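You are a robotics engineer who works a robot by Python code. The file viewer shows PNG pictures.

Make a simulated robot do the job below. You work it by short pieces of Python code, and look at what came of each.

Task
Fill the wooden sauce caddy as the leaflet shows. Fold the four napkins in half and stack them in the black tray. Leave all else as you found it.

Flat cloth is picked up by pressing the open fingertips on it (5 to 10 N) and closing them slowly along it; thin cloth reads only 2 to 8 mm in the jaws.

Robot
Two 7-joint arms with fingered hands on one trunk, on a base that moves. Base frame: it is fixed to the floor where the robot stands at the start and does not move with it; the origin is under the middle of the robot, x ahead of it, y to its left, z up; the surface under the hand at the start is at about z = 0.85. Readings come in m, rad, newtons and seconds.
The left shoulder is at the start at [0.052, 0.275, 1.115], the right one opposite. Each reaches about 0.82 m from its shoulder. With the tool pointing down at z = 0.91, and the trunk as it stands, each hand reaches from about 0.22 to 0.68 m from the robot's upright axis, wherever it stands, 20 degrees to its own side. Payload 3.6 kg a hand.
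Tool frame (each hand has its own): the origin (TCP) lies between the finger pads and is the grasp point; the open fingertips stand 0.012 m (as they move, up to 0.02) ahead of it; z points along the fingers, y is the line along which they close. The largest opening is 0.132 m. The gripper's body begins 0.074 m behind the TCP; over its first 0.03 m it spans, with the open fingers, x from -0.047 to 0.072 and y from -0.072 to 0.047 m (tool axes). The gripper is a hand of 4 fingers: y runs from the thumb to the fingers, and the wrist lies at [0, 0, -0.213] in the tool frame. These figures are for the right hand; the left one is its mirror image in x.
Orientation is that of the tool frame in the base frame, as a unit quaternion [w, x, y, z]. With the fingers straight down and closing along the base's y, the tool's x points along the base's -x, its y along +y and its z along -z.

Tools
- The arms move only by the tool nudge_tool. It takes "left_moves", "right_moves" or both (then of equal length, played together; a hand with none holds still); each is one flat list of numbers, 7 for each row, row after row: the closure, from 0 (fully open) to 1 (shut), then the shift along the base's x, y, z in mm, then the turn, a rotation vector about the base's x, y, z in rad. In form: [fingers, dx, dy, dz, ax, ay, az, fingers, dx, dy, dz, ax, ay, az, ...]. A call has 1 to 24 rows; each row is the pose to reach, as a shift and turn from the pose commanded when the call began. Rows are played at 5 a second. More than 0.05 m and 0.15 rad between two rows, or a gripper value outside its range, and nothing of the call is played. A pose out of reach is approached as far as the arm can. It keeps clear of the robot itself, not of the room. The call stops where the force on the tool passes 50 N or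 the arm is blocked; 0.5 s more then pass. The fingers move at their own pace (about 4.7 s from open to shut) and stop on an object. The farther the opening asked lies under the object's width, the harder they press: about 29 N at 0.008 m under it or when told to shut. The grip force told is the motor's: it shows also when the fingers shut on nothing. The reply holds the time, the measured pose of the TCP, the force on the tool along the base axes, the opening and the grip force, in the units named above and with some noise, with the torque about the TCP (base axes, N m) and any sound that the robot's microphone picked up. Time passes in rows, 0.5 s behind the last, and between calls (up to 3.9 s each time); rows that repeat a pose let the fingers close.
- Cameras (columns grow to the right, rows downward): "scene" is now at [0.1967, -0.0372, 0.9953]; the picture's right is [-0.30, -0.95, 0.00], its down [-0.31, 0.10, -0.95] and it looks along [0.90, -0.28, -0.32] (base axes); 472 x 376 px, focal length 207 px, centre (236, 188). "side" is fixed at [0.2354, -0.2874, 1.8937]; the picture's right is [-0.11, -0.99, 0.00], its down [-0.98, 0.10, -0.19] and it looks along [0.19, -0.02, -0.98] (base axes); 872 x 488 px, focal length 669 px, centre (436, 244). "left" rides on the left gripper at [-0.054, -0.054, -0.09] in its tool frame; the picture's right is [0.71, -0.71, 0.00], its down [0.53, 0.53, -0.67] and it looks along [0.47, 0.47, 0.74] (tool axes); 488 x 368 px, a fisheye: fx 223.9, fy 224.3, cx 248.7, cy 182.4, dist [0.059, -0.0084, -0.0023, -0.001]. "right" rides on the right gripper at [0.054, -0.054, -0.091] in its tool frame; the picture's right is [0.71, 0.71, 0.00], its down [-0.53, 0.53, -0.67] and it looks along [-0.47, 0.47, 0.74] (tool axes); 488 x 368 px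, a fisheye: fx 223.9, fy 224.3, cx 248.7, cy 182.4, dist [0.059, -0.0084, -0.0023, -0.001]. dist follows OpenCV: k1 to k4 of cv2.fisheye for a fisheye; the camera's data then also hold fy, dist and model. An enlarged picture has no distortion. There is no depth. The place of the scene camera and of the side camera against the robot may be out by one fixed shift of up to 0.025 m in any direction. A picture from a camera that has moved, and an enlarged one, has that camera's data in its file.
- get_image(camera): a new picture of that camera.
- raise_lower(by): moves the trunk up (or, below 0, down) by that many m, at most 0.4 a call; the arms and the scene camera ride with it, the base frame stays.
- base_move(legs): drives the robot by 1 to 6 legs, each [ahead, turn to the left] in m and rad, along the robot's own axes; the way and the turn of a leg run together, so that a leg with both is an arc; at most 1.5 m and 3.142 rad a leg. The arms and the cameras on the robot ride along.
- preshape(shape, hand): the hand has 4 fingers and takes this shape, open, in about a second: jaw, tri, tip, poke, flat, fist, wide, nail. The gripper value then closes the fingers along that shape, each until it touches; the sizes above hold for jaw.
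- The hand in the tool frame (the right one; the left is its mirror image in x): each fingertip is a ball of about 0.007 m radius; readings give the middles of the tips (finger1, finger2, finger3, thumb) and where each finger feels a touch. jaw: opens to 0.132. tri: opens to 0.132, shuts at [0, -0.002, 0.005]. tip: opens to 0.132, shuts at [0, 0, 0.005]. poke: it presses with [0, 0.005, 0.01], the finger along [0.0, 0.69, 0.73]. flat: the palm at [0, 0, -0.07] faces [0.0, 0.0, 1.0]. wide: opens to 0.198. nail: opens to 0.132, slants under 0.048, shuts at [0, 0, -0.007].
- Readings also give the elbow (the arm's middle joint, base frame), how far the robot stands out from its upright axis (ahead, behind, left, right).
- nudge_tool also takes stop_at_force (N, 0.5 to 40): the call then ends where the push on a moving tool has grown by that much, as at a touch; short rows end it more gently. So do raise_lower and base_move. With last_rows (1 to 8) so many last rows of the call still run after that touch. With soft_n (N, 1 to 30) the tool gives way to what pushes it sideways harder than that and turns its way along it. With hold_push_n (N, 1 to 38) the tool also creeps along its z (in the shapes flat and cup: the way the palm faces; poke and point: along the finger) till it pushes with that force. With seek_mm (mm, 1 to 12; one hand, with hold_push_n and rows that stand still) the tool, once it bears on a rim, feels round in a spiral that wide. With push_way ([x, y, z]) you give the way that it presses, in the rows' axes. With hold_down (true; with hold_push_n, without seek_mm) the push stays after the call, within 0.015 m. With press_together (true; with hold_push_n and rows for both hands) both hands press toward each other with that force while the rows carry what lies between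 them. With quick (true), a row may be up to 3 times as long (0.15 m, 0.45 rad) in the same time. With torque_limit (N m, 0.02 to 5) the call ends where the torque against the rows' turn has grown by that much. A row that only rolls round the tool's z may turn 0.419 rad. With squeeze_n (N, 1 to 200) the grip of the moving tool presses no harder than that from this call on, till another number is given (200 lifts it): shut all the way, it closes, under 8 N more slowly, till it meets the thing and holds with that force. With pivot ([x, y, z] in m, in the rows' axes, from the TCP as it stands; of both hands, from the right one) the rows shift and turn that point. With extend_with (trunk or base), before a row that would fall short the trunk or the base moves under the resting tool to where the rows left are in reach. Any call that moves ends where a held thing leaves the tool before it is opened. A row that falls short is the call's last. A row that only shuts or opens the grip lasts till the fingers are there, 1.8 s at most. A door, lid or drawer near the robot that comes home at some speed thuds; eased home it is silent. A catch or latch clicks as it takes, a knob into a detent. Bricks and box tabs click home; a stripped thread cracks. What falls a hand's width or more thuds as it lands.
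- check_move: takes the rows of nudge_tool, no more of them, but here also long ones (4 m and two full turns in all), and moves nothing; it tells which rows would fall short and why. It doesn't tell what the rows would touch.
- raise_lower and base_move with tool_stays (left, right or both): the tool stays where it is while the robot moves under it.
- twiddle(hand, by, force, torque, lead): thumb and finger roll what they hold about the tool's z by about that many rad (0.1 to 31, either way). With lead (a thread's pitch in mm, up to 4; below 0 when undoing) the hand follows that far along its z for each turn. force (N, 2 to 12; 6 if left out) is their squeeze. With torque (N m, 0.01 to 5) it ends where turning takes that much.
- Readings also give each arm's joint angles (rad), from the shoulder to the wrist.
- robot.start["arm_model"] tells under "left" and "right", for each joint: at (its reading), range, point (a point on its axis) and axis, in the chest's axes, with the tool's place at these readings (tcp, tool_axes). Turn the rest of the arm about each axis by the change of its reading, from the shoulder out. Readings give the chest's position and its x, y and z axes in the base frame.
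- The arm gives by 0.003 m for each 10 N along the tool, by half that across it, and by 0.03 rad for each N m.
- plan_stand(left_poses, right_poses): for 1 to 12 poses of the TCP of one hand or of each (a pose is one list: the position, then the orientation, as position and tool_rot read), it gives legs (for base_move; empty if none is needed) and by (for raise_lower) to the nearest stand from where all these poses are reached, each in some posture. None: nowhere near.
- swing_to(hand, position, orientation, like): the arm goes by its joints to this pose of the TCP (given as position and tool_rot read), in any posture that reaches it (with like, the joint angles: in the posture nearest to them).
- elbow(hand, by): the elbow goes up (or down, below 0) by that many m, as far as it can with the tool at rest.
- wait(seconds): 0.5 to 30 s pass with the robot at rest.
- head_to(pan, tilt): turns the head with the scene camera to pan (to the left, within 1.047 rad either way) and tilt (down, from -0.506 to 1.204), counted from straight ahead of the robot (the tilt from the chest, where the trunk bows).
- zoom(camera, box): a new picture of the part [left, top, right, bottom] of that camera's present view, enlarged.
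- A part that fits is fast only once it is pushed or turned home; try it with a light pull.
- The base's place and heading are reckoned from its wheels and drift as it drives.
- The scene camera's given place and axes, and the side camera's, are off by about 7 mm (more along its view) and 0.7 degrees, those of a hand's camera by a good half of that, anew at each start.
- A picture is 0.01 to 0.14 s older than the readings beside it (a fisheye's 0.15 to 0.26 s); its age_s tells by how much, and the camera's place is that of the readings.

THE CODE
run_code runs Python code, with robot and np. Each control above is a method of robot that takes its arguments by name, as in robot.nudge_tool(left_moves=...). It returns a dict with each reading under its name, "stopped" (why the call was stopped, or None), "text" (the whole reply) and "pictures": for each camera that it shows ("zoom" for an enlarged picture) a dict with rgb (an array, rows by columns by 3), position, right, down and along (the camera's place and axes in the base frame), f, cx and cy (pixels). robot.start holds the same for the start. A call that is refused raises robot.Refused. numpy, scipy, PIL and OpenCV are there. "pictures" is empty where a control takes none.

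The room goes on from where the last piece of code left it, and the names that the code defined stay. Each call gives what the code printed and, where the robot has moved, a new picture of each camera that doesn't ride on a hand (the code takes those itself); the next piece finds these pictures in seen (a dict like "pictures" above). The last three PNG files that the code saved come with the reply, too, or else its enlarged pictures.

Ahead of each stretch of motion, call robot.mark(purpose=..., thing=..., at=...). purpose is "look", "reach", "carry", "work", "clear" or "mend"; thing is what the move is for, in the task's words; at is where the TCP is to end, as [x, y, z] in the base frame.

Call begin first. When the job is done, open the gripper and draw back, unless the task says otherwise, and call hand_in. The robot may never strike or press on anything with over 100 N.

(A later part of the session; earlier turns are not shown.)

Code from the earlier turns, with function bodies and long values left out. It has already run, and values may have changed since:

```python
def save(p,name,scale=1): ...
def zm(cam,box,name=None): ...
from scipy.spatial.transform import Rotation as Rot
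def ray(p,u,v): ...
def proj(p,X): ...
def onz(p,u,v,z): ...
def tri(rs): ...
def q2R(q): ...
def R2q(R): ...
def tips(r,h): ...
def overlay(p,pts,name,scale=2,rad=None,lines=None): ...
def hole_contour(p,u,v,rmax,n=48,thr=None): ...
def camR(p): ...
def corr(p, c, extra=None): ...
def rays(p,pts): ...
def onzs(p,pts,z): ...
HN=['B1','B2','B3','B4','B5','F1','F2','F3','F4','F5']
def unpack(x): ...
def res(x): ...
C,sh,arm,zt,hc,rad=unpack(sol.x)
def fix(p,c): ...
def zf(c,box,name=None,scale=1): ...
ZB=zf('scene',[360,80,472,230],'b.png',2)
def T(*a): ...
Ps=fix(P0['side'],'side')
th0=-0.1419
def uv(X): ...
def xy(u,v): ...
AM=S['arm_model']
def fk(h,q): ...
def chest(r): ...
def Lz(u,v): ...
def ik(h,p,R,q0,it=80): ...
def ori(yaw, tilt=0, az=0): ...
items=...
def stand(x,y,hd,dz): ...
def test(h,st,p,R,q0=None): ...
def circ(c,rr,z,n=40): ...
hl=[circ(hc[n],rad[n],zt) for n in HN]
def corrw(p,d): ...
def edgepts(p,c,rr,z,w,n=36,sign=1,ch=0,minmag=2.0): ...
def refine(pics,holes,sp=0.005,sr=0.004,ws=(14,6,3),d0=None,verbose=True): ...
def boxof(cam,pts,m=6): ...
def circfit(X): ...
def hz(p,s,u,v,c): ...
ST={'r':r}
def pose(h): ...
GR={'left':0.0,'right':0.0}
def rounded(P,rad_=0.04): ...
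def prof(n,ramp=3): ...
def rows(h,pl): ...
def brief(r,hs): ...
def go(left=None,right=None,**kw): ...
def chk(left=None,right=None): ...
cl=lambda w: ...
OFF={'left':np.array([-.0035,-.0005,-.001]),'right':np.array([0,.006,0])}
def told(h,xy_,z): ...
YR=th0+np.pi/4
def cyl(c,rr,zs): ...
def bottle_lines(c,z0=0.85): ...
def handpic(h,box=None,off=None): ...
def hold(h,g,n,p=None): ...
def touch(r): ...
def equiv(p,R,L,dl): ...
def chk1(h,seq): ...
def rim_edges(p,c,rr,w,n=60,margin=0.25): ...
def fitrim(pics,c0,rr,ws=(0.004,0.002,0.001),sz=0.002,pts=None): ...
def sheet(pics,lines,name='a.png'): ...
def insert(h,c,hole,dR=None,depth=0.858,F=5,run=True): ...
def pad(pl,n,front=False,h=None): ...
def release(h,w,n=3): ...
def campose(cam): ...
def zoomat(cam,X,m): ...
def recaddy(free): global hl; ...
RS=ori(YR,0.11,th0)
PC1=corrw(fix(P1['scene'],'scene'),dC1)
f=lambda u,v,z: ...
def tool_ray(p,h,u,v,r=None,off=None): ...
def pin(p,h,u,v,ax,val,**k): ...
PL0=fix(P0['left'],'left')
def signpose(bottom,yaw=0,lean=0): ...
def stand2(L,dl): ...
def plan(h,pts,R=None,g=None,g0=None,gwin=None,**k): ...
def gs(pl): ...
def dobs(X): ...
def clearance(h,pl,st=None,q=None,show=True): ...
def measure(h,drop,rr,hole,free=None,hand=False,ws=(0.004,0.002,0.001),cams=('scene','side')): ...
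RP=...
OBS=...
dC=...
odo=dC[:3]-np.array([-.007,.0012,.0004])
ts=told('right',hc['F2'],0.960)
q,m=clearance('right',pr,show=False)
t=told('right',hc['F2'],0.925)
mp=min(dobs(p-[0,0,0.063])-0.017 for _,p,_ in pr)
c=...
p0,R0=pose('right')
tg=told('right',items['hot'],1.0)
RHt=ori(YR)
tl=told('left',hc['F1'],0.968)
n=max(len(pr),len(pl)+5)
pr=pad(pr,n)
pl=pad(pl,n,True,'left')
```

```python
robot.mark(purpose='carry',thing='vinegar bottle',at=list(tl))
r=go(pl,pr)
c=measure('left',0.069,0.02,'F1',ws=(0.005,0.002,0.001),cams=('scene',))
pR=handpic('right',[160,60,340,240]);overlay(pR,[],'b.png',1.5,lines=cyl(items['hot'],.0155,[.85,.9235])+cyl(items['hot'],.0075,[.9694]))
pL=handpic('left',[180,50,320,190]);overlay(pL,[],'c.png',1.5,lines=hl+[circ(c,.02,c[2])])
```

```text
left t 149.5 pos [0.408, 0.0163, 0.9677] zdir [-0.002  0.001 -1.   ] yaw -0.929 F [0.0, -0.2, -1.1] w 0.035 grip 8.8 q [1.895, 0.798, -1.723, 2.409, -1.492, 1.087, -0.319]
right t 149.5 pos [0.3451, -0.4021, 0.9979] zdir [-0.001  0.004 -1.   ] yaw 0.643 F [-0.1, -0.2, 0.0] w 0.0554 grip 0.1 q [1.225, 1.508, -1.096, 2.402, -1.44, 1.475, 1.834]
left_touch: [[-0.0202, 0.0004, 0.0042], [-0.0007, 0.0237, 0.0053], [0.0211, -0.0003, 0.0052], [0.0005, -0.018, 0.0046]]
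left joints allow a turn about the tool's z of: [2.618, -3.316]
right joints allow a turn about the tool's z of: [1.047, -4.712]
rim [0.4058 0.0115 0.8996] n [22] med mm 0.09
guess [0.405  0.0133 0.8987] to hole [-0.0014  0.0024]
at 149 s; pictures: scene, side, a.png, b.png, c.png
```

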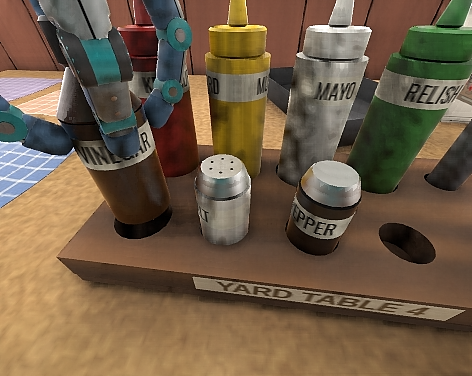

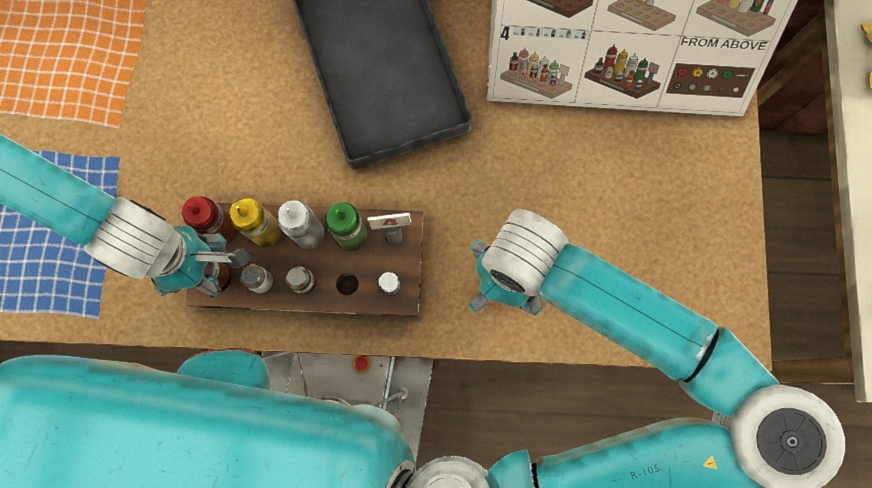

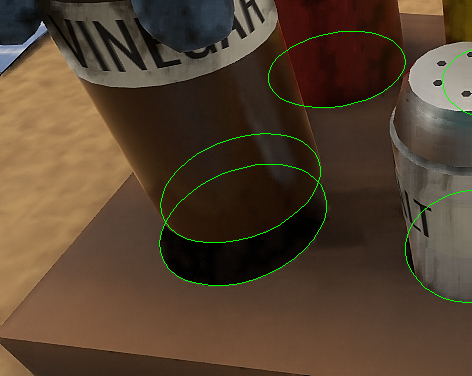

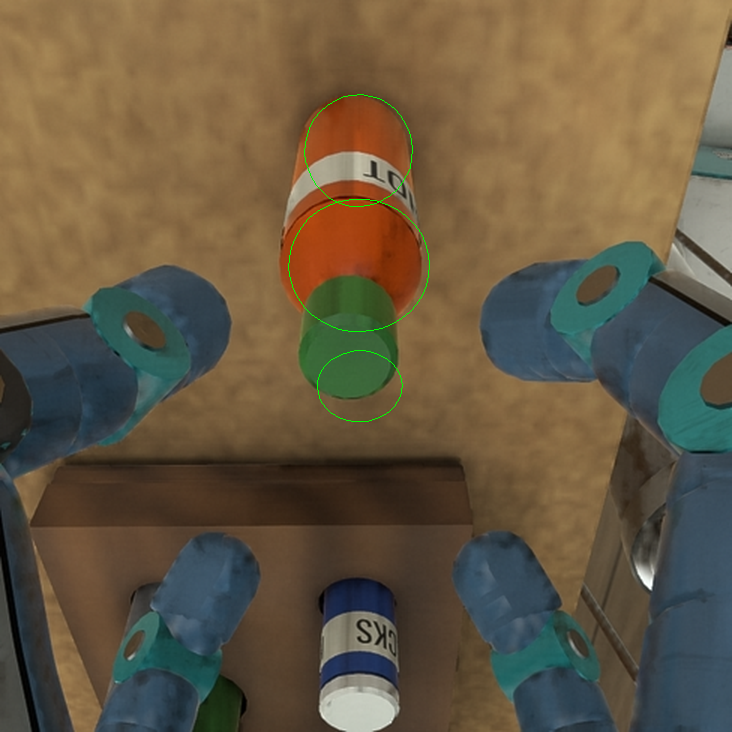

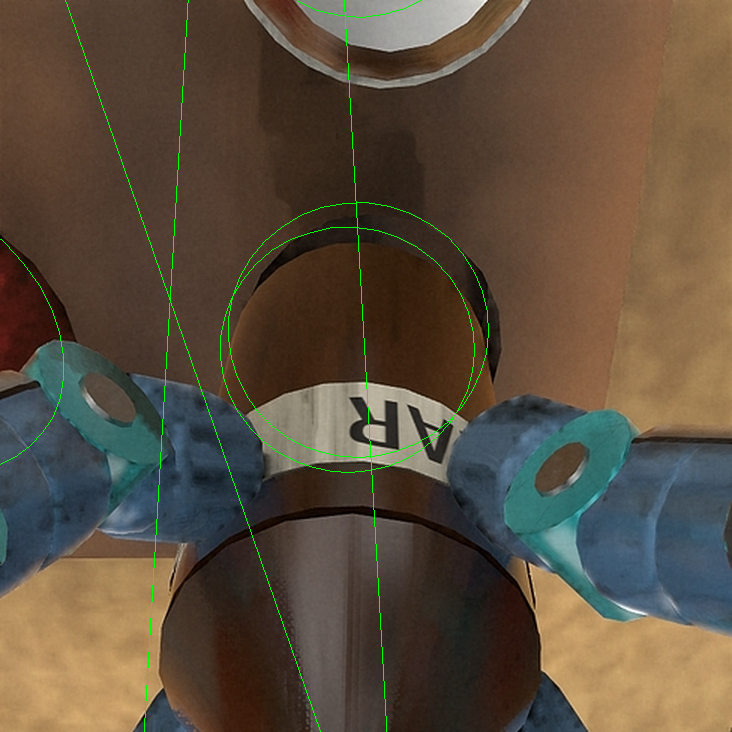

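```python
THING='vinegar bottle'
r=insert('left',c,'F1',depth=0.860,F=4)
p0,R0=pose('left')
if p0[2]<0.938:
    OBS.append((hc['F1'],0.02,0.977))
    cH=onz(pR,351/1.5,262/1.5,.9235)[:2]; print(cH,items['hot'])
    gR=told('right',cH,0.918)
    pl=hold('left',cl(0.058),3)+plan('left',[p0+[-0.004,0,0.16],[0.53,0.13,1.12],[0.57,0.17,1.11]],RP,cl(0.058),rad_=[0.03,0.05],step=0.042)
    pr=plan('right',[gR+[0,0,0.03],gR],RHt,cl(0.052),n=5,ramp=1,rad_=0.01); pr+=[(1.0,gR,RHt)]*(len(pl)-5)
    print(gs(pl),gs(pr),clearance('left',pl[6:],show=False)[1])
    if chk(pl,pr):
        robot.mark(purpose='reach',thing='hot sauce bottle',at=list(gR))
        r=go(pl,pr,squeeze_n=8)
```

```text
every row is in reach
left t 151.8 pos [0.4063, 0.0191, 0.934] zdir [ 0.  0. -1.] yaw -0.929 F [-0.8, -0.7, 0.5] w 0.0352 grip 9.2 q [1.82, 0.752, -1.78, 2.405, -1.628, 1.068, -0.258]
STOPPED stopped in row 7 (left hand): the force on the tool changed by as much as was asked; the commanded pose now lies on the row's line, as far along as the tool got
left_touch: [[-0.0202, -0.0007, 0.0046], [0.0002, 0.0227, 0.0051], [0.0213, 0.0008, 0.005], [0.0002, -0.0178, 0.0058]]
left joints allow a turn about the tool's z of: [2.618, -3.142]
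stopped in row 7 (left hand): the force on the tool changed by as much as was asked; the commanded pose now lies on the row's line, as far along as the tool got
bottom z 0.8659068336115388
[ 0.346  -0.4003] (0.3445, -0.3983)
[0.56, 0.56, 0.56, 0.56, 0.56, 0.56, 0.56, 0.56, 0.56, 0.56, 0.56, 0.56, 0.56, 0.56, 0.56] [0.61, 0.61, 0.61, 0.61, 0.61, 1.0, 1.0, 1.0, 1.0, 1.0, 1.0, 1.0, 1.0, 1.0, 1.0] [0.0651 0.039  0.1073 0.1802]
every row is in reach
left t 155.3 pos [0.5704, 0.1703, 1.1098] zdir [-0.004 -0.003 -1.   ] yaw -0.929 F [-0.4, -0.3, 0.1] w 0.0571 grip 0.1 q [1.901, 1.473, -1.567, 2.065, -1.14, 1.524, -1.297]
right t 155.3 pos [0.3471, -0.4048, 0.9183] zdir [-0.001  0.004 -1.   ] yaw 0.643 F [0.1, -0.2, 0.0] w 0.0278 grip 9.0 q [1.051, 1.422, -1.199, 2.372, -1.703, 1.368, 1.855]
right_touch: [[0.0159, 0.0002, 0.0054], [0.0008, 0.0174, 0.0045], [-0.0158, 0.0006, 0.005], [-0.001, -0.0153, 0.0046]]
left joints allow a turn about the tool's z of: [1.745, -4.363]
right joints allow a turn about the tool's z of: [1.047, -4.887]
at 155 s; pictures: scene, side
```

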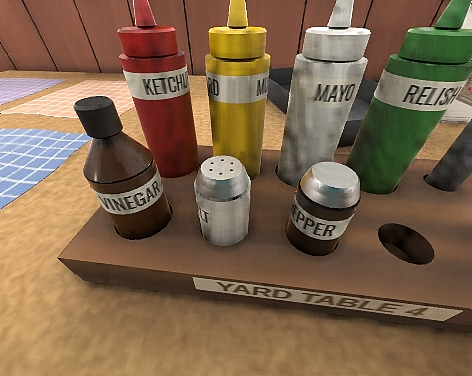

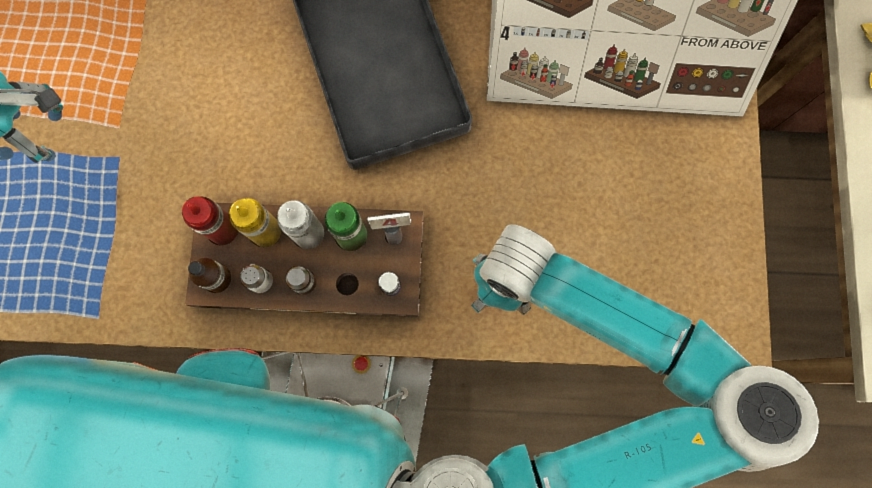

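```python
d=recaddy(['F4'])
OBS=[o for o in OBS if np.linalg.norm(o[0]-items['hot'])>0.001]
OFF['right']=np.array([-.003,.001,-.001]); th_=told('right',hc['F4'],0.966); pR0,_=pose('right')
pr=plan('right',[[pR0[0],pR0[1]+0.01,1.035],[th_[0]-0.003,th_[1],1.035],th_],RHt,1.0,rad_=[0.06,0.03],step=0.036)
mp=min(dobs(p-[0,0,0.068])-0.016 for _,p,_ in pr);print('pot',mp,gs(pr),clearance('right',pr,show=False)[1])
if chk(right=pr) and mp>0.008:
    robot.mark(purpose='carry',thing='hot sauce bottle',at=list(th_))
    r=go(right=pr)
    c=measure('right',0.068,0.015,'F4',ws=(0.005,0.002,0.001),cams=('scene',))
    pR=handpic('right',[180,50,320,190]);overlay(pR,[],'c.png',1.5,lines=[circ(hc['F4'],rad['F4'],zt),circ(c,.015,c[2])])
```

```text
caddy shift mm [-0.   -0.07  0.2 ]
pot 0.012999999999999914 [1.0, 1.0, 1.0, 1.0, 1.0, 1.0, 1.0, 1.0, 1.0, 1.0, 1.0, 1.0, 1.0] [0.0144 0.0133 0.0595 0.1074]
every row is in reach
right t 158.4 pos [0.3799, -0.1791, 0.9665] zdir [-0.004 -0.001 -1.   ] yaw 0.643 F [0.0, 0.0, -0.8] w 0.0278 grip 8.0 q [1.484, 0.66, -1.295, 2.246, -1.59, 1.534, 2.538]
right_touch: [[0.0157, 0.0004, 0.0055], [0.0004, 0.0167, 0.0041], [-0.0168, 0.0006, 0.0053], [-0.0017, -0.0142, 0.005]]
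right joints allow a turn about the tool's z of: [0.349, -5.411]
rim [ 0.3769 -0.1779  0.8989] n [23] med mm 0.12
guess [ 0.3769 -0.1781  0.8975] to hole [-0.     -0.0008]
at 158 s; pictures: scene, side, a.png, c.png
```

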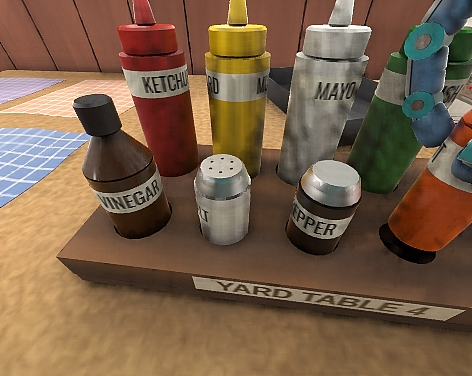

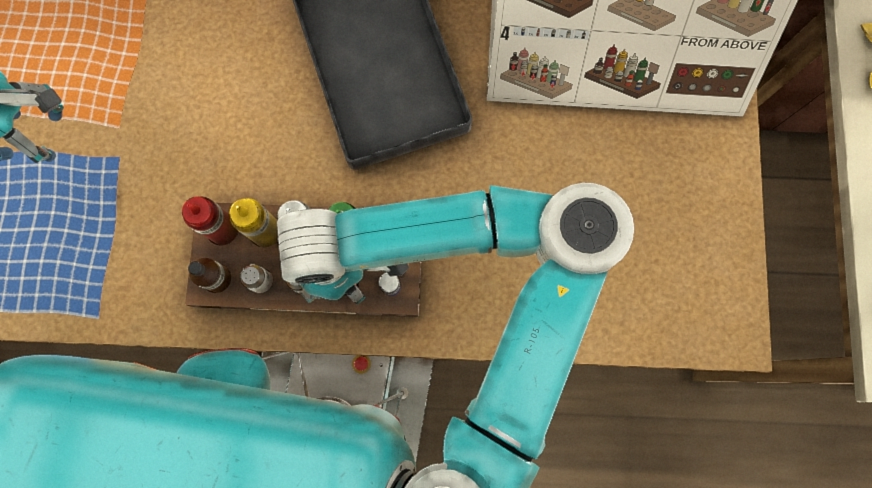

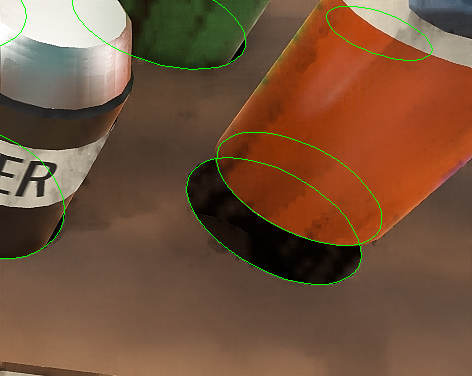

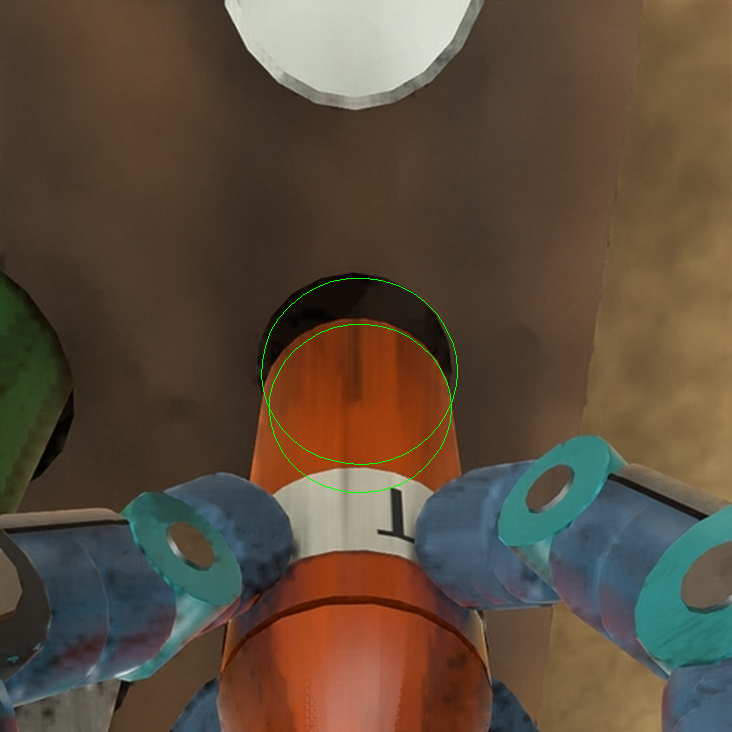

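```python
THING='hot sauce bottle'
r=insert('right',c,'F4',depth=0.860,F=4)
p0,R0=pose('right')
if p0[2]<0.937:
    OBS.append((hc['F4'],0.016,0.98))
    pr=hold('right',cl(0.054),3)+plan('right',[p0+[-0.004,0,0.165],[0.47,-0.30,1.12]],RHt,cl(0.054),rad_=[0.04],step=0.04)
    print(gs(pr),clearance('right',pr[6:],show=False)[1])
    if chk(right=pr):
        robot.mark(purpose='clear',thing='hot sauce bottle',at=list(pr[-1][1]))
        r=go(right=pr)
        zf('side',[165,170,445,327],'a.png')
        pL=handpic('left');save(pL,'b.png',2); pR=handpic('right');save(pR,'c.png',2)
```

```text
every row is in reach
right t 160.8 pos [0.3798, -0.1799, 0.9315] zdir [-0.002 -0.001 -1.   ] yaw 0.643 F [0.0, -0.1, -0.4] w 0.028 grip 8.2 q [1.421, 0.639, -1.361, 2.234, -1.695, 1.504, 2.532]
STOPPED stopped in row 7 (right hand): the force on the tool changed by as much as was asked; the commanded pose now lies on the row's line, as far along as the tool got
right_touch: [[0.0162, -0.0004, 0.0055], [0.0003, 0.0168, 0.0054], [-0.0156, 0.0005, 0.0047], [-0.0009, -0.0149, 0.0047]]
right joints allow a turn about the tool's z of: [0.524, -5.411]
stopped in row 7 (right hand): the force on the tool changed by as much as was asked; the commanded pose now lies on the row's line, as far along as the tool got
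bottom z 0.8638812066826578
[0.59, 0.59, 0.59, 0.59, 0.59, 0.59, 0.59, 0.59, 0.59, 0.59, 0.59, 0.59, 0.59, 0.59] [0.0537 0.0306 0.108  0.1673]
every row is in reach
right t 165.1 pos [0.4706, -0.3, 1.1198] zdir [ 0.  0. -1.] yaw 0.643 F [-0.3, 0.0, -0.4] w 0.0533 grip 0.1 q [1.646, 0.984, -1.094, 1.881, -1.267, 1.752, 1.955]
right joints allow a turn about the tool's z of: [1.047, -4.887]
at 165 s; pictures: scene, side, a.png, b.png, c.png
```

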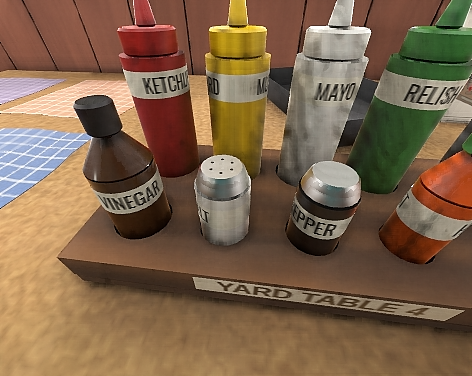

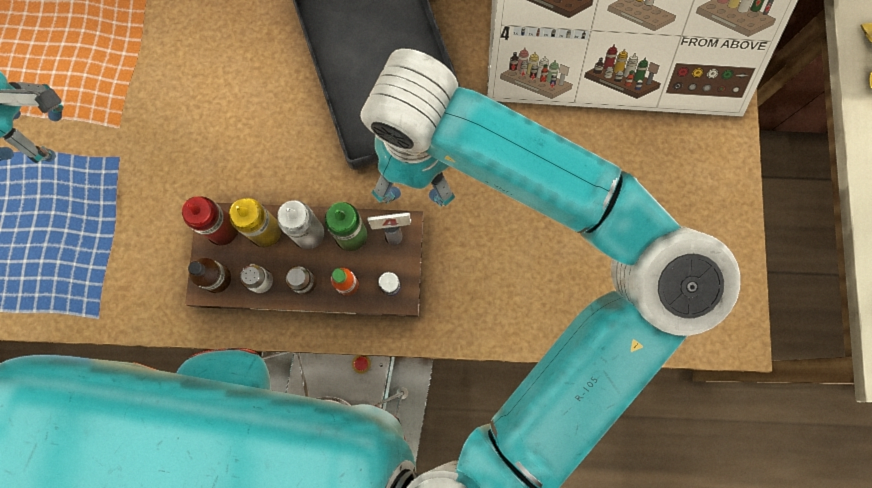

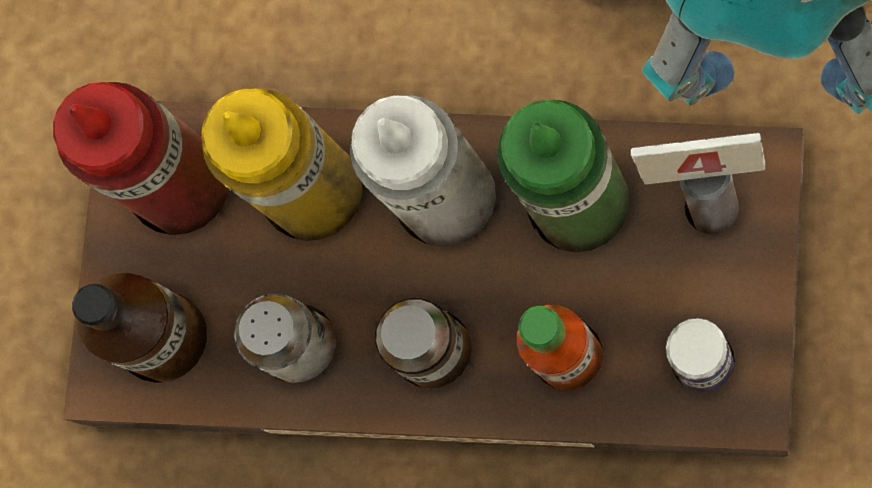

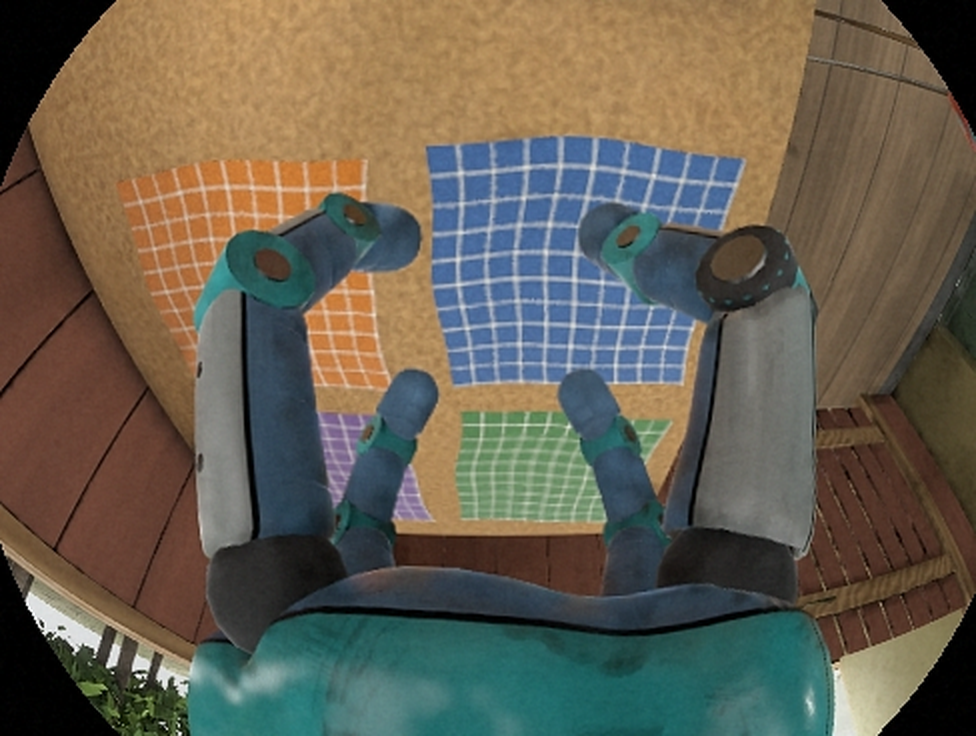

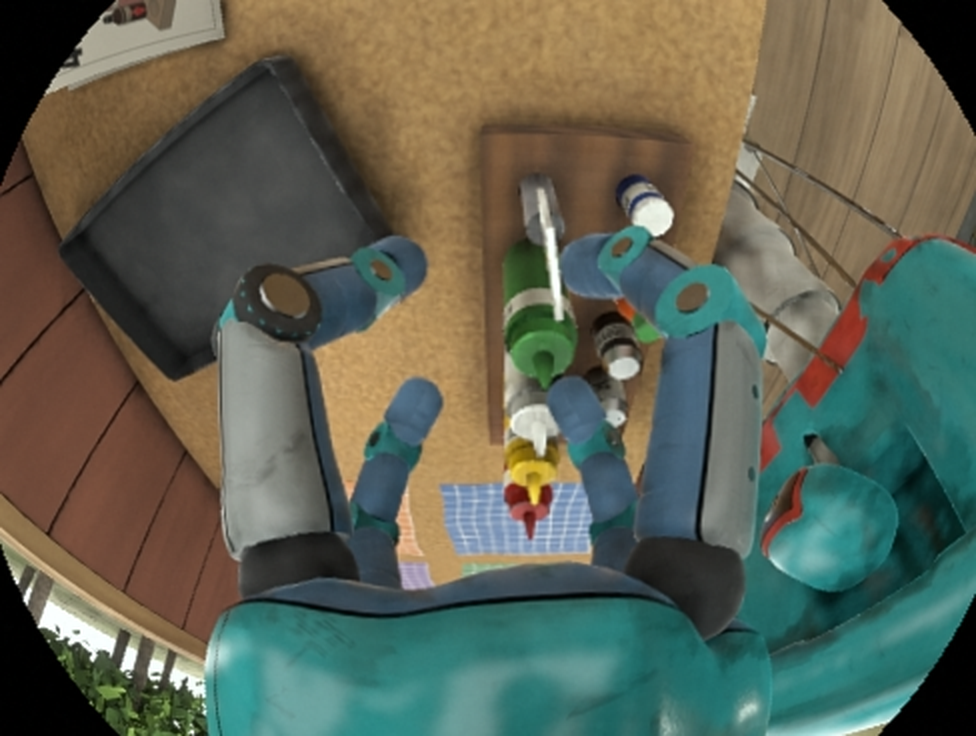

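```python
fR=lambda u,v,z: uv(onz(pR,u/2,v/2,z)); fL=lambda u,v,z: uv(onz(pL,u/2,v/2,z))
for z in (0.892,): print('tray',fR(268,57,z),fR(60,248,z),fR(176,380,z),uv(onz(Ps,350,160,z)),uv(onz(Ps,470,121,z)))
print('far corners',T((pR,2,60,248),(PC1,2,530,118)),T((pR,2,176,380),(PC1,2,402,132)))
print('floor corner',T((pR,2,98,252),(PC1,2,531,148)))
print('blue',fL(427,146,.851),fL(745,159,.851),fL(683,384,.851),fL(453,385,.851))
print('orange',fL(367,160,.851),fL(118,182,.851),fL(390,389,.851))
print('green',fL(462,411,.851),fL(672,421,.851),fL(462,520,.851),'purple',fL(433,521,.851),'table end',fL(500,536,.85),'back',fL(90,300,.85))
print('floor: back wall',fL(890,395,0),fL(950,310,0),'gate',fL(820,408,0))
PL0w=corrw(PL0,np.r_[arm['left'],0,0,0]); print(uv(onz(PL0w,250,265,0)),uv(onz(PL0w,300,256,0)))
print('leaflet',fR(224,40,.85))
```

```text
tray [ 0.66   -0.3029] [ 0.9528 -0.185 ] [0.8801 0.0005] [ 0.5891 -0.1153] [ 0.6602 -0.2968]
far corners (array([ 0.9255, -0.3139,  0.8904]), array([4.6, 4.6])) (array([ 0.8735, -0.1215,  0.8923]), array([2.2, 2.2]))
floor corner (array([ 0.8853, -0.296 ,  0.8683]), array([6.1, 6.1]))
blue [0.5889 0.2616] [0.3313 0.2589] [0.3239 0.5153] [0.5835 0.5133]
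orange [0.6371 0.2699] [0.8884 0.2542] [0.6542 0.5193]
green [0.5761 0.5549] [0.3195 0.5791] [0.5914 0.8114] purple [0.638  0.8161] table end [0.5312 0.87  ] back [1.0107 0.3806]
floor: back wall [-1.4639  1.4641] [-1.5236  0.9269] gate [-1.0006  1.5296]
[-1.3695  1.4568] [-1.542   0.9238]
leaflet [ 0.7166 -0.3238]
at 165 s; pictures: none, as the robot has not moved
```

```python
TC=np.array([0.7705,-0.149]); TA=0.372; te=np.array([np.cos(TA),np.sin(TA)]); tw=np.array([-te[1],te[0]])
def W(u,v,z): return np.r_[xy(u,v),z]
YLn=th0-3*np.pi/4; YRn=th0+3*np.pi/4
def equivS(p,R,stn):
    bx,by,bh=ST['r']['robot x, y, heading']; nx,ny=xy(stn[0],stn[1]); nh=stn[2]+th0
    Rz=Rot.from_rotvec([0,0,bh-nh]); return Rz.apply(np.array(p)-[nx,ny,0])+[bx,by,0],Rz*R
def standS(stn):
    cpn,cRn=chest(ST['r']); bx,by,bh=ST['r']['robot x, y, heading']; Rz=Rot.from_rotvec([0,0,stn[2]+th0-bh])
    return Rz.apply(cpn-[bx,by,0])+np.r_[xy(stn[0],stn[1]),0],Rz*cRn
def chk2(stn,seqL,seqR):
    t=robot.check_move(left_moves=rows('left',[(GR['left'],)+equivS(p,R,stn) for p,R in seqL]),right_moves=rows('right',[(GR['right'],)+equivS(p,R,stn) for p,R in seqR]))['text']
    return ' | '.join(l[:170] for l in t.split('\n') if 'fingertips at' not in l)
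Nb=(0.075,-0.01,0.52)
sL=[(W(.46,.52,1.05),ori(-1.2)),(W(.46,.51,.95),ori(YLn)),(W(.46,.51,.862),ori(YLn)),(W(.46,.497,.862),ori(YLn))]
sR=[(W(.48,.2,1.1),ori(1.8)),(W(.46,.26,.95),ori(YRn)),(W(.46,.26,.862),ori(YRn)),(W(.46,.275,.862),ori(YRn))]
for stn in [Nb,(0.07,0.0,0.62),(0.06,0.03,0.6)]:
    print(stn,chk2(stn,sL,sR))
    for h,sq in(('left',sL),('right',sR)):
        q,m=clearance(h,[(0,p,R) for p,R in sq],standS(stn),show=False); print('  ',h,q.round(2),m)
def traypose(h,t,z,lean,az,s=0.112,sh_=0.0):
    c_=TC+te*(sh_+(s if h=='left' else -s))+tw*t
    return W(c_[0],c_[1],z),ori((YLn if h=='left' else YRn)+TA-np.pi/2,lean,th0+az)
def umax(rel): return 0.297-0.02-max(0.125*np.cos(rel)+0.16*abs(np.sin(rel)),0.06*np.cos(rel)+0.25*abs(np.sin(rel)))
for v0 in (0,-0.1,-0.2,-0.3):
  for rel in (0,-0.15,-0.3):
    stn=(umax(rel),v0,rel); st=standS(stn); out=[]
    for h in ('left','right'):
        shp=uv(st[1].apply(AM[h]['point'][1])+st[0])
        for t,z in((-0.06,0.97),(0.05,0.885)):
            pp=uv(traypose(h,t,z,0,0)[0]); az=np.arctan2(*(pp-shp)[::-1]); q=np.array([1.5,0.7,-1.3,1.0,-1.5,1.3,0.8])
            for ln in np.arange(0,1.2,0.05):
                p,R=traypose(h,t,z,ln,az); w=p-R.apply([0,0,.213])
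                if np.linalg.norm(w-(st[1].apply(AM[h]['point'][1])+st[0]))<0.59: break
            out.append((round(ln,2),round(az,2)))
    print(np.round(stn,3),[(float(a),float(b)) for a,b in out])
```

```text
(0.075, -0.01, 0.52) left hand would fall short: row 2, 3, 4 (row 2: joint 7 at its end (1 is at the shoulder); short by 0.067 m and 0.873 rad; another posture of the arm reaches the last pos
   left [ 1.33  0.67 -1.41  1.03 -1.57  1.32 -2.95] [0.3495 0.3575 0.3504 0.3512]
   right [ 1.45  0.09 -1.38  0.99 -1.69  1.4   0.91] [0.1167 0.1084 0.1544 0.0222]
(0.07, 0.0, 0.62) left hand would fall short: row 2, 3, 4 (row 2: joint 7 at its end (1 is at the shoulder); short by 0.078 m and 1.012 rad; another posture of the arm reaches the last pos
   left [ 1.39  0.45 -1.4   0.79 -1.57  1.34 -2.95] [0.3495 0.3575 0.3504 0.3508]
   right [ 1.39  0.29 -1.37  1.23 -1.72  1.41  1.05] [0.1167 0.1084 0.1544 0.0234]
(0.06, 0.03, 0.6) left hand would fall short: row 2, 3, 4 (row 2: joint 7 at its end (1 is at the shoulder); short by 0.069 m and 0.89 rad; another posture of the arm reaches the last pose
   left [ 1.39  0.45 -1.42  0.86 -1.57  1.33 -2.95] [0.3495 0.3575 0.3504 0.3514]
   right [ 1.36  0.36 -1.37  1.34 -1.74  1.41  1.06] [0.1167 0.1084 0.1544 0.0231]
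[0.152 0.    0.   ] [(1.15, -0.56), (1.15, -0.47), (0.0, 0.06), (0.0, 0.28)]
[ 0.129  0.    -0.15 ] [(1.15, -0.56), (0.85, -0.47), (0.0, 0.06), (0.0, 0.25)]
[ 0.11  0.   -0.3 ] [(1.15, -0.56), (0.65, -0.47), (0.15, 0.05), (0.05, 0.22)]
[ 0.152 -0.1    0.   ] [(1.15, -0.45), (0.7, -0.35), (0.0, 0.25), (0.0, 0.47)]
[ 0.129 -0.1   -0.15 ] [(1.05, -0.45), (0.55, -0.34), (0.0, 0.23), (0.0, 0.43)]
[ 0.11 -0.1  -0.3 ] [(0.8, -0.44), (0.4, -0.33), (0.2, 0.21), (0.2, 0.38)]
[ 0.152 -0.2    0.   ] [(0.85, -0.33), (0.5, -0.21), (0.0, 0.43), (0.0, 0.63)]
[ 0.129 -0.2   -0.15 ] [(0.7, -0.33), (0.4, -0.2), (0.1, 0.39), (0.2, 0.57)]
[ 0.11 -0.2  -0.3 ] [(0.55, -0.31), (0.3, -0.18), (0.35, 0.36), (0.45, 0.52)]
[ 0.152 -0.3    0.   ] [(0.7, -0.2), (0.45, -0.06), (0.05, 0.59), (0.25, 0.76)]
[ 0.129 -0.3   -0.15 ] [(0.55, -0.19), (0.35, -0.04), (0.3, 0.54), (0.5, 0.7)]
[ 0.11 -0.3  -0.3 ] [(0.45, -0.17), (0.25, -0.02), (0.55, 0.49), (0.85, 0.64)]
at 165 s; pictures: scene, side
```

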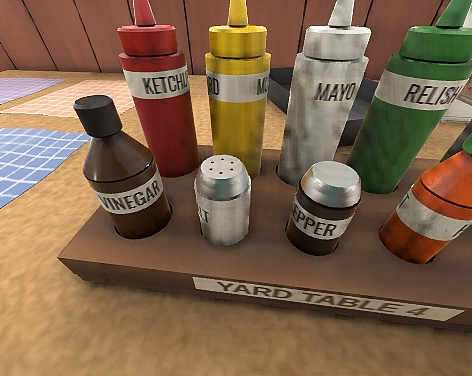

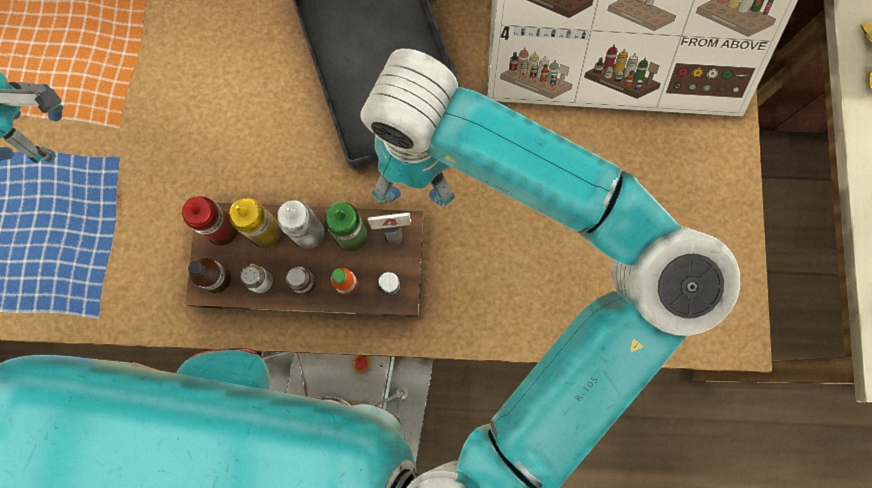

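```python
YLn=th0+np.pi/4
sL=[(W(.46,.52,1.05),ori(0.2)),(W(.46,.51,.95),ori(YLn)),(W(.46,.51,.862),ori(YLn)),(W(.46,.497,.862),ori(YLn))]
for stn in [Nb,(0.07,0.0,0.62)]:
    print(stn,chk2(stn,sL,sR))
    for h,sq in(('left',sL),('right',sR)):
        q,m=clearance(h,[(0,p,R) for p,R in sq],standS(stn),show=False); print('  ',h,q.round(2),m)
for stn in [(0.12,-0.21,-0.2),(0.115,-0.17,-0.27)]:
    tL=[traypose('left',-0.03,1.15,0.55,-0.25),traypose('left',-0.06,0.975,0.64,-0.25),traypose('left',0.05,0.885,0.42,-0.15)]
    tR=[traypose('right',-0.03,1.15,0.3,0.4),traypose('right',-0.06,0.975,0.28,0.45),traypose('right',0.05,0.885,0.32,0.6)]
    print(stn,chk2(stn,tL,tR))
    for h,sq in(('left',tL),('right',tR)):
        q,m=clearance(h,[(0,p,R) for p,R in sq],standS(stn),show=True)
```

```text
(0.075, -0.01, 0.52) every row is in reach
   left [ 1.49  0.65 -1.76  0.98 -1.26  1.16 -0.75] [0.3495 0.3575 0.3842 0.3545]
   right [ 1.45  0.09 -1.38  0.99 -1.69  1.4   0.91] [0.1167 0.1084 0.1544 0.0222]
(0.07, 0.0, 0.62) every row is in reach
   left [ 1.5   0.4  -1.73  0.69 -1.24  1.23 -0.88] [0.3495 0.3575 0.3842 0.3522]
   right [ 1.39  0.29 -1.37  1.23 -1.72  1.41  1.05] [0.1167 0.1084 0.1544 0.0234]
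(0.12, -0.21, -0.2) right hand would fall short: row 3 (row 3: the arm would meet the robot's body; short by 0.027 m and 0.017 rad; the last pose is in reach with the trunk moved by -0.1 m; 
[ 0.858 -0.26   1.15 ] [0.359 0.354 0.425 0.193] 0.0002 [ 1.82  0.5  -1.53  0.43 -1.4   1.2  -1.47] [ 0.51 -0.07  1.28]
[ 0.864 -0.289  0.975] [0.251 0.317 0.361 0.114] 0.0002 [ 1.57  0.46 -1.65  0.63 -1.57  0.8  -1.19] [ 0.52 -0.06  1.19]
[ 0.839 -0.182  0.885] [0.225 0.285 0.323 0.091] 0.0001 [ 1.44  0.65 -1.68  0.82 -1.52  0.86 -1.26] [0.54 0.01 1.17]
[ 0.639 -0.311  1.15 ] [0.225 0.203 0.294 0.266] 0.0001 [ 1.94  0.1  -1.14  0.67 -1.57  1.53  1.21] [ 0.34 -0.48  1.28]
[ 0.646 -0.34   0.975] [0.149 0.145 0.229 0.165] 0.0001 [ 1.62  0.14 -1.28  0.87 -1.7   1.29  1.27] [ 0.35 -0.52  1.19]
[ 0.621 -0.233  0.885] [0.073 0.083 0.154 0.051] 0.0001 [ 1.53 -0.14 -1.35  0.71 -1.79  1.11  1.39] [ 0.34 -0.45  1.13]
(0.115, -0.17, -0.27) right hand would fall short: row 1, 3 (row 1: the arm would meet the robot's body; short by 0.004 m and 0.0 rad; the last pose is in reach with the trunk moved by -0.1 m;
[ 0.858 -0.26   1.15 ] [0.359 0.354 0.425 0.199] 0.0002 [ 1.82  0.54 -1.55  0.49 -1.42  1.2  -1.37] [ 0.52 -0.05  1.28]
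[ 0.864 -0.289  0.975] [0.251 0.317 0.361 0.12 ] 0.0002 [ 1.58  0.48 -1.67  0.65 -1.6   0.81 -1.1 ] [ 0.54 -0.05  1.19]
[ 0.839 -0.182  0.885] [0.225 0.285 0.323 0.104] 0.0002 [ 1.45  0.68 -1.7   0.88 -1.56  0.86 -1.14] [0.55 0.03 1.17]
[ 0.639 -0.311  1.15 ] [0.225 0.203 0.294 0.258] 0.0001 [ 1.94  0.07 -1.13  0.58 -1.56  1.53  1.08] [ 0.32 -0.44  1.28]
[ 0.646 -0.34   0.975] [0.149 0.145 0.229 0.157] 0.0001 [ 1.62  0.1  -1.26  0.78 -1.68  1.29  1.14] [ 0.33 -0.49  1.18]
[ 0.621 -0.233  0.885] [0.073 0.083 0.154 0.047] 0.0001 [ 1.52 -0.13 -1.34  0.71 -1.78  1.11  1.3 ] [ 0.33 -0.43  1.13]
at 165 s; pictures: scene, side
```

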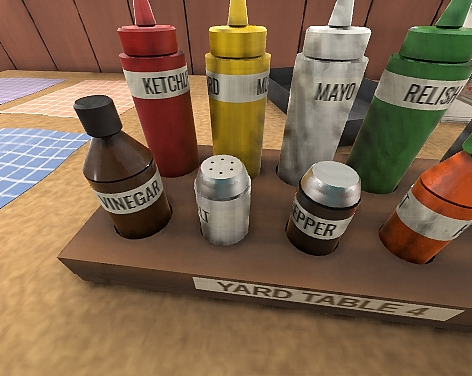

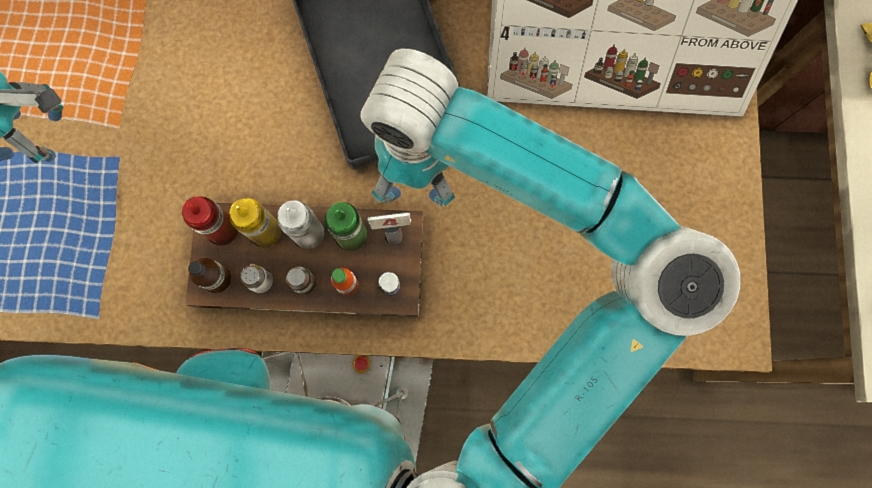

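```python
def wrist_ok(h,st,w):
    c,Rc=st; wl=Rc.inv().apply(w-c); shp=np.array(AM[h]['point'][1]); d=wl-shp; D=np.linalg.norm(d)
    if D>0.588: return False
    sg=1 if h=='right' else -1
    az=np.arctan2(sg*d[1],d[0]); a=np.arccos(np.clip((0.313**2+D*D-0.289**2)/(2*0.313*D),-1,1))
    return az-a<0.15
for h,w_,in(('right',np.array([0.621,-0.233,0.885])-traypose('right',0.05,0.885,0.32,0.6)[1].apply([0,0,.213])),):
    st=standS((0.12,-0.21,-0.2)); c_,Rc=st; d=Rc.inv().apply(w_-c_)-np.array(AM[h]['point'][1]); D=np.linalg.norm(d); print(np.arctan2(d[1],d[0]),np.arccos((0.313**2+D*D-0.289**2)/(2*0.313*D)))
def best(h,st,t,z,s=0.112,sh_=0.0):
    for ln in np.arange(0,1.1,0.04):
        ok=[az for az in np.arange(-1.0,1.8,0.1) if wrist_ok(h,st,(lambda p,R:p-R.apply([0,0,.213]))(*traypose(h,t,z,ln,az,s,sh_)))]
        if ok: return round(float(ln),2),round(float(np.mean(ok)),2)
for v0 in (-0.1,-0.15,-0.2,-0.25,-0.3):
  for rel in (0.1,0,-0.1,-0.2,-0.3,-0.4):
    stn=(umax(rel),v0,rel); st=standS(stn)
    print(np.round(stn,3),[best(h,st,t,z) for h in('left','right') for t,z in((-0.06,0.97),(0.05,0.885))])
```

```text
0.7590515405058702 0.24350695464139183
[ 0.137 -0.1    0.1  ] [None, None, (0.0, 0.35), (0.0, 0.35)]
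[ 0.152 -0.1    0.   ] [None, (0.72, -0.4), (0.0, 0.35), (0.0, 0.35)]
[ 0.137 -0.1   -0.1  ] [None, (0.6, -0.35), (0.0, 0.35), (0.04, 0.65)]
[ 0.123 -0.1   -0.2  ] [(1.0, -0.45), (0.52, -0.35), (0.08, 0.5), (0.28, 0.8)]
[ 0.11 -0.1  -0.3 ] [(0.84, -0.45), (0.44, -0.3), (0.32, 0.5), (0.56, 0.8)]
[ 0.1 -0.1 -0.4] [(0.68, -0.45), (0.32, -0.35), (0.6, 0.55), (0.96, 0.75)]
[ 0.137 -0.15   0.1  ] [None, (1.0, -0.3), (0.0, 0.35), (0.0, 0.35)]
[ 0.152 -0.15   0.   ] [None, (0.6, -0.25), (0.0, 0.35), (0.0, 0.35)]
[ 0.137 -0.15  -0.1  ] [(0.92, -0.4), (0.52, -0.3), (0.0, 0.35), (0.24, 0.95)]
[ 0.123 -0.15  -0.2  ] [(0.8, -0.4), (0.44, -0.25), (0.2, 0.65), (0.48, 0.95)]
[ 0.11 -0.15 -0.3 ] [(0.68, -0.35), (0.36, -0.25), (0.48, 0.65), (0.84, 0.9)]
[ 0.1  -0.15 -0.4 ] [(0.56, -0.4), (0.28, -0.25), (0.76, 0.65), None]
[ 0.137 -0.2    0.1  ] [None, (0.84, -0.15), (0.0, 0.35), (0.04, 0.65)]
[ 0.152 -0.2    0.   ] [(0.88, -0.35), (0.52, -0.25), (0.0, 0.35), (0.2, 1.1)]
[ 0.137 -0.2   -0.1  ] [(0.76, -0.3), (0.44, -0.2), (0.12, 0.8), (0.44, 1.05)]
[ 0.123 -0.2   -0.2  ] [(0.68, -0.35), (0.36, -0.2), (0.36, 0.75), (0.76, 1.0)]
[ 0.11 -0.2  -0.3 ] [(0.56, -0.3), (0.28, -0.2), (0.64, 0.7), None]
[ 0.1 -0.2 -0.4] [(0.48, -0.3), (0.2, -0.15), (1.08, 0.7), None]
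[ 0.137 -0.25   0.1  ] [None, (0.76, -0.15), (0.0, 0.35), (0.24, 1.15)]
[ 0.152 -0.25   0.   ] [(0.76, -0.3), (0.48, -0.15), (0.04, 0.85), (0.44, 1.15)]
[ 0.137 -0.25  -0.1  ] [(0.68, -0.25), (0.4, -0.1), (0.28, 0.9), (0.72, 1.1)]
[ 0.123 -0.25  -0.2  ] [(0.6, -0.25), (0.32, -0.1), (0.56, 0.85), None]
[ 0.11 -0.25 -0.3 ] [(0.48, -0.2), (0.24, -0.1), (0.88, 0.8), None]
[ 0.1  -0.25 -0.4 ] [(0.4, -0.25), (0.2, -0.05), None, None]
[ 0.137 -0.3    0.1  ] [(1.08, -0.2), (0.72, -0.05), (0.08, 0.95), (0.48, 1.2)]
[ 0.152 -0.3    0.   ] [(0.68, -0.2), (0.44, -0.05), (0.24, 1.0), (0.72, 1.2)]
[ 0.137 -0.3   -0.1  ] [(0.6, -0.2), (0.36, -0.05), (0.48, 1.0), None]
[ 0.123 -0.3   -0.2  ] [(0.52, -0.15), (0.32, -0.05), (0.8, 0.9), None]
[ 0.11 -0.3  -0.3 ] [(0.44, -0.2), (0.24, -0.05), None, None]
[ 0.1 -0.3 -0.4] [(0.36, -0.15), (0.16, -0.0), None, None]
at 165 s; pictures: none, as the robot has not moved
```

```python
def wrist_ok(h,st,w):
    c,Rc=st; wl=Rc.inv().apply(w-c); shp=np.array(AM[h]['point'][1]); d=wl-shp; D=np.linalg.norm(d)
    if D>0.59: return False
    sg=1 if h=='right' else -1
    az=np.arctan2(sg*d[1],d[0]); a=np.arccos(np.clip((0.313**2+D*D-0.289**2)/(2*0.313*D),-1,1))
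    return az-a<0.43
for v0 in (-0.05,-0.1,-0.15,-0.2,-0.25,-0.3):
  for rel in (0,-0.1,-0.2,-0.3,-0.4):
    stn=(umax(rel),v0,rel); st=standS(stn)
    print(np.round(stn,3),[best(h,st,t,z) for h in('left','right') for t,z in((-0.06,0.97),(0.05,0.885))])
```

```text
[ 0.152 -0.05   0.   ] [None, (0.84, -0.4), (0.0, 0.35), (0.0, 0.35)]
[ 0.137 -0.05  -0.1  ] [None, (0.72, -0.4), (0.0, 0.35), (0.0, 0.35)]
[ 0.123 -0.05  -0.2  ] [None, (0.64, -0.4), (0.0, 0.35), (0.0, 0.35)]
[ 0.11 -0.05 -0.3 ] [(1.04, -0.5), (0.52, -0.4), (0.16, 0.15), (0.12, 0.3)]
[ 0.1  -0.05 -0.4 ] [(0.84, -0.5), (0.4, -0.4), (0.36, 0.1), (0.32, 0.5)]
[ 0.152 -0.1    0.   ] [None, (0.68, -0.35), (0.0, 0.35), (0.0, 0.35)]
[ 0.137 -0.1   -0.1  ] [None, (0.6, -0.35), (0.0, 0.35), (0.0, 0.35)]
[ 0.123 -0.1   -0.2  ] [(0.96, -0.45), (0.52, -0.35), (0.04, 0.3), (0.04, 0.4)]
[ 0.11 -0.1  -0.3 ] [(0.8, -0.45), (0.4, -0.3), (0.2, 0.2), (0.24, 0.6)]
[ 0.1 -0.1 -0.4] [(0.68, -0.45), (0.32, -0.35), (0.4, 0.2), (0.48, 0.6)]
[ 0.152 -0.15   0.   ] [(1.04, -0.4), (0.6, -0.3), (0.0, 0.35), (0.0, 0.35)]
[ 0.137 -0.15  -0.1  ] [(0.92, -0.4), (0.52, -0.25), (0.0, 0.35), (0.0, 0.35)]
[ 0.123 -0.15  -0.2  ] [(0.8, -0.4), (0.44, -0.3), (0.08, 0.3), (0.16, 0.75)]
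[ 0.11 -0.15 -0.3 ] [(0.68, -0.4), (0.32, -0.25), (0.28, 0.3), (0.4, 0.7)]
[ 0.1  -0.15 -0.4 ] [(0.56, -0.35), (0.24, -0.25), (0.44, 0.4), (0.68, 0.75)]
[ 0.152 -0.2    0.   ] [(0.88, -0.35), (0.52, -0.2), (0.0, 0.35), (0.0, 0.35)]
[ 0.137 -0.2   -0.1  ] [(0.76, -0.3), (0.44, -0.2), (0.0, 0.35), (0.12, 0.85)]
[ 0.123 -0.2   -0.2  ] [(0.68, -0.3), (0.36, -0.15), (0.16, 0.35), (0.36, 0.85)]
[ 0.11 -0.2  -0.3 ] [(0.56, -0.35), (0.28, -0.2), (0.36, 0.5), (0.6, 0.85)]
[ 0.1 -0.2 -0.4] [(0.48, -0.3), (0.2, -0.15), (0.6, 0.55), (1.04, 0.8)]
[ 0.152 -0.25   0.   ] [(0.76, -0.25), (0.48, -0.1), (0.0, 0.35), (0.12, 0.95)]
[ 0.137 -0.25  -0.1  ] [(0.68, -0.3), (0.4, -0.1), (0.08, 0.45), (0.32, 0.95)]
[ 0.123 -0.25  -0.2  ] [(0.56, -0.25), (0.32, -0.1), (0.28, 0.6), (0.6, 0.9)]
[ 0.11 -0.25 -0.3 ] [(0.48, -0.25), (0.24, -0.1), (0.52, 0.65), (0.96, 0.9)]
[ 0.1  -0.25 -0.4 ] [(0.4, -0.25), (0.16, -0.1), (0.76, 0.65), None]
[ 0.152 -0.3    0.   ] [(0.68, -0.2), (0.44, -0.05), (0.04, 0.45), (0.32, 1.05)]
[ 0.137 -0.3   -0.1  ] [(0.6, -0.2), (0.36, -0.05), (0.2, 0.8), (0.56, 1.0)]
[ 0.123 -0.3   -0.2  ] [(0.52, -0.2), (0.28, -0.05), (0.44, 0.8), (0.92, 1.0)]
[ 0.11 -0.3  -0.3 ] [(0.44, -0.15), (0.24, -0.05), (0.68, 0.75), None]
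[ 0.1 -0.3 -0.4] [(0.36, -0.15), (0.16, -0.0), (1.08, 0.75), None]
at 165 s; pictures: none, as the robot has not moved
```

```python
robot.mark(purpose='reach',thing='blue napkin',at=list(W(.46,.26,.862)))
r=robot.base_move(legs=[[-0.052,0.64]]);ST['r']=r;brief(r,['left','right']);b=r['robot x, y, heading'];print(uv(b[:2]),b[2]-th0,r['left_elbow'],r['right_elbow'])
NAP={'blue':[(0.3313,0.2589),(0.5889,0.2616),(0.5835,0.5133),(0.3239,0.5153)]}
def naplines(n,z=0.851):
    P=[W(*p,z) for p in NAP[n]]; return [np.linspace(P[i],P[(i+1)%4],10) for i in range(4)]
overlay(campose('scene'),[],'a.png',2,lines=naplines('blue'))
overlay(handpic('left'),[],'b.png',2,lines=naplines('blue'))
overlay(handpic('right'),[],'c.png',2,lines=naplines('blue')+[circ(hc[n],.002,1.03) for n in HN[:4]])
```

```text
left t 167.9 pos [0.3225, 0.3688, 1.1098] zdir [-0.001 -0.006 -1.   ] yaw -0.295 F [0.0, -0.7, -0.2] w 0.0571 grip 0.0 q [1.901, 1.477, -1.564, 2.066, -1.14, 1.525, -1.297]
right t 167.9 pos [0.5213, -0.0687, 1.1198] zdir [ 0.001 -0.002 -1.   ] yaw 1.277 F [0.3, 0.0, -0.1] w 0.0533 grip 0.1 q [1.646, 0.983, -1.094, 1.883, -1.265, 1.752, 1.957]
[ 0.0896 -0.0411] 0.5089 [0.0651, 0.503, 1.3249] [0.5188, -0.3521, 1.274]
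at 168 s; pictures: scene, side, a.png, b.png, c.png
```

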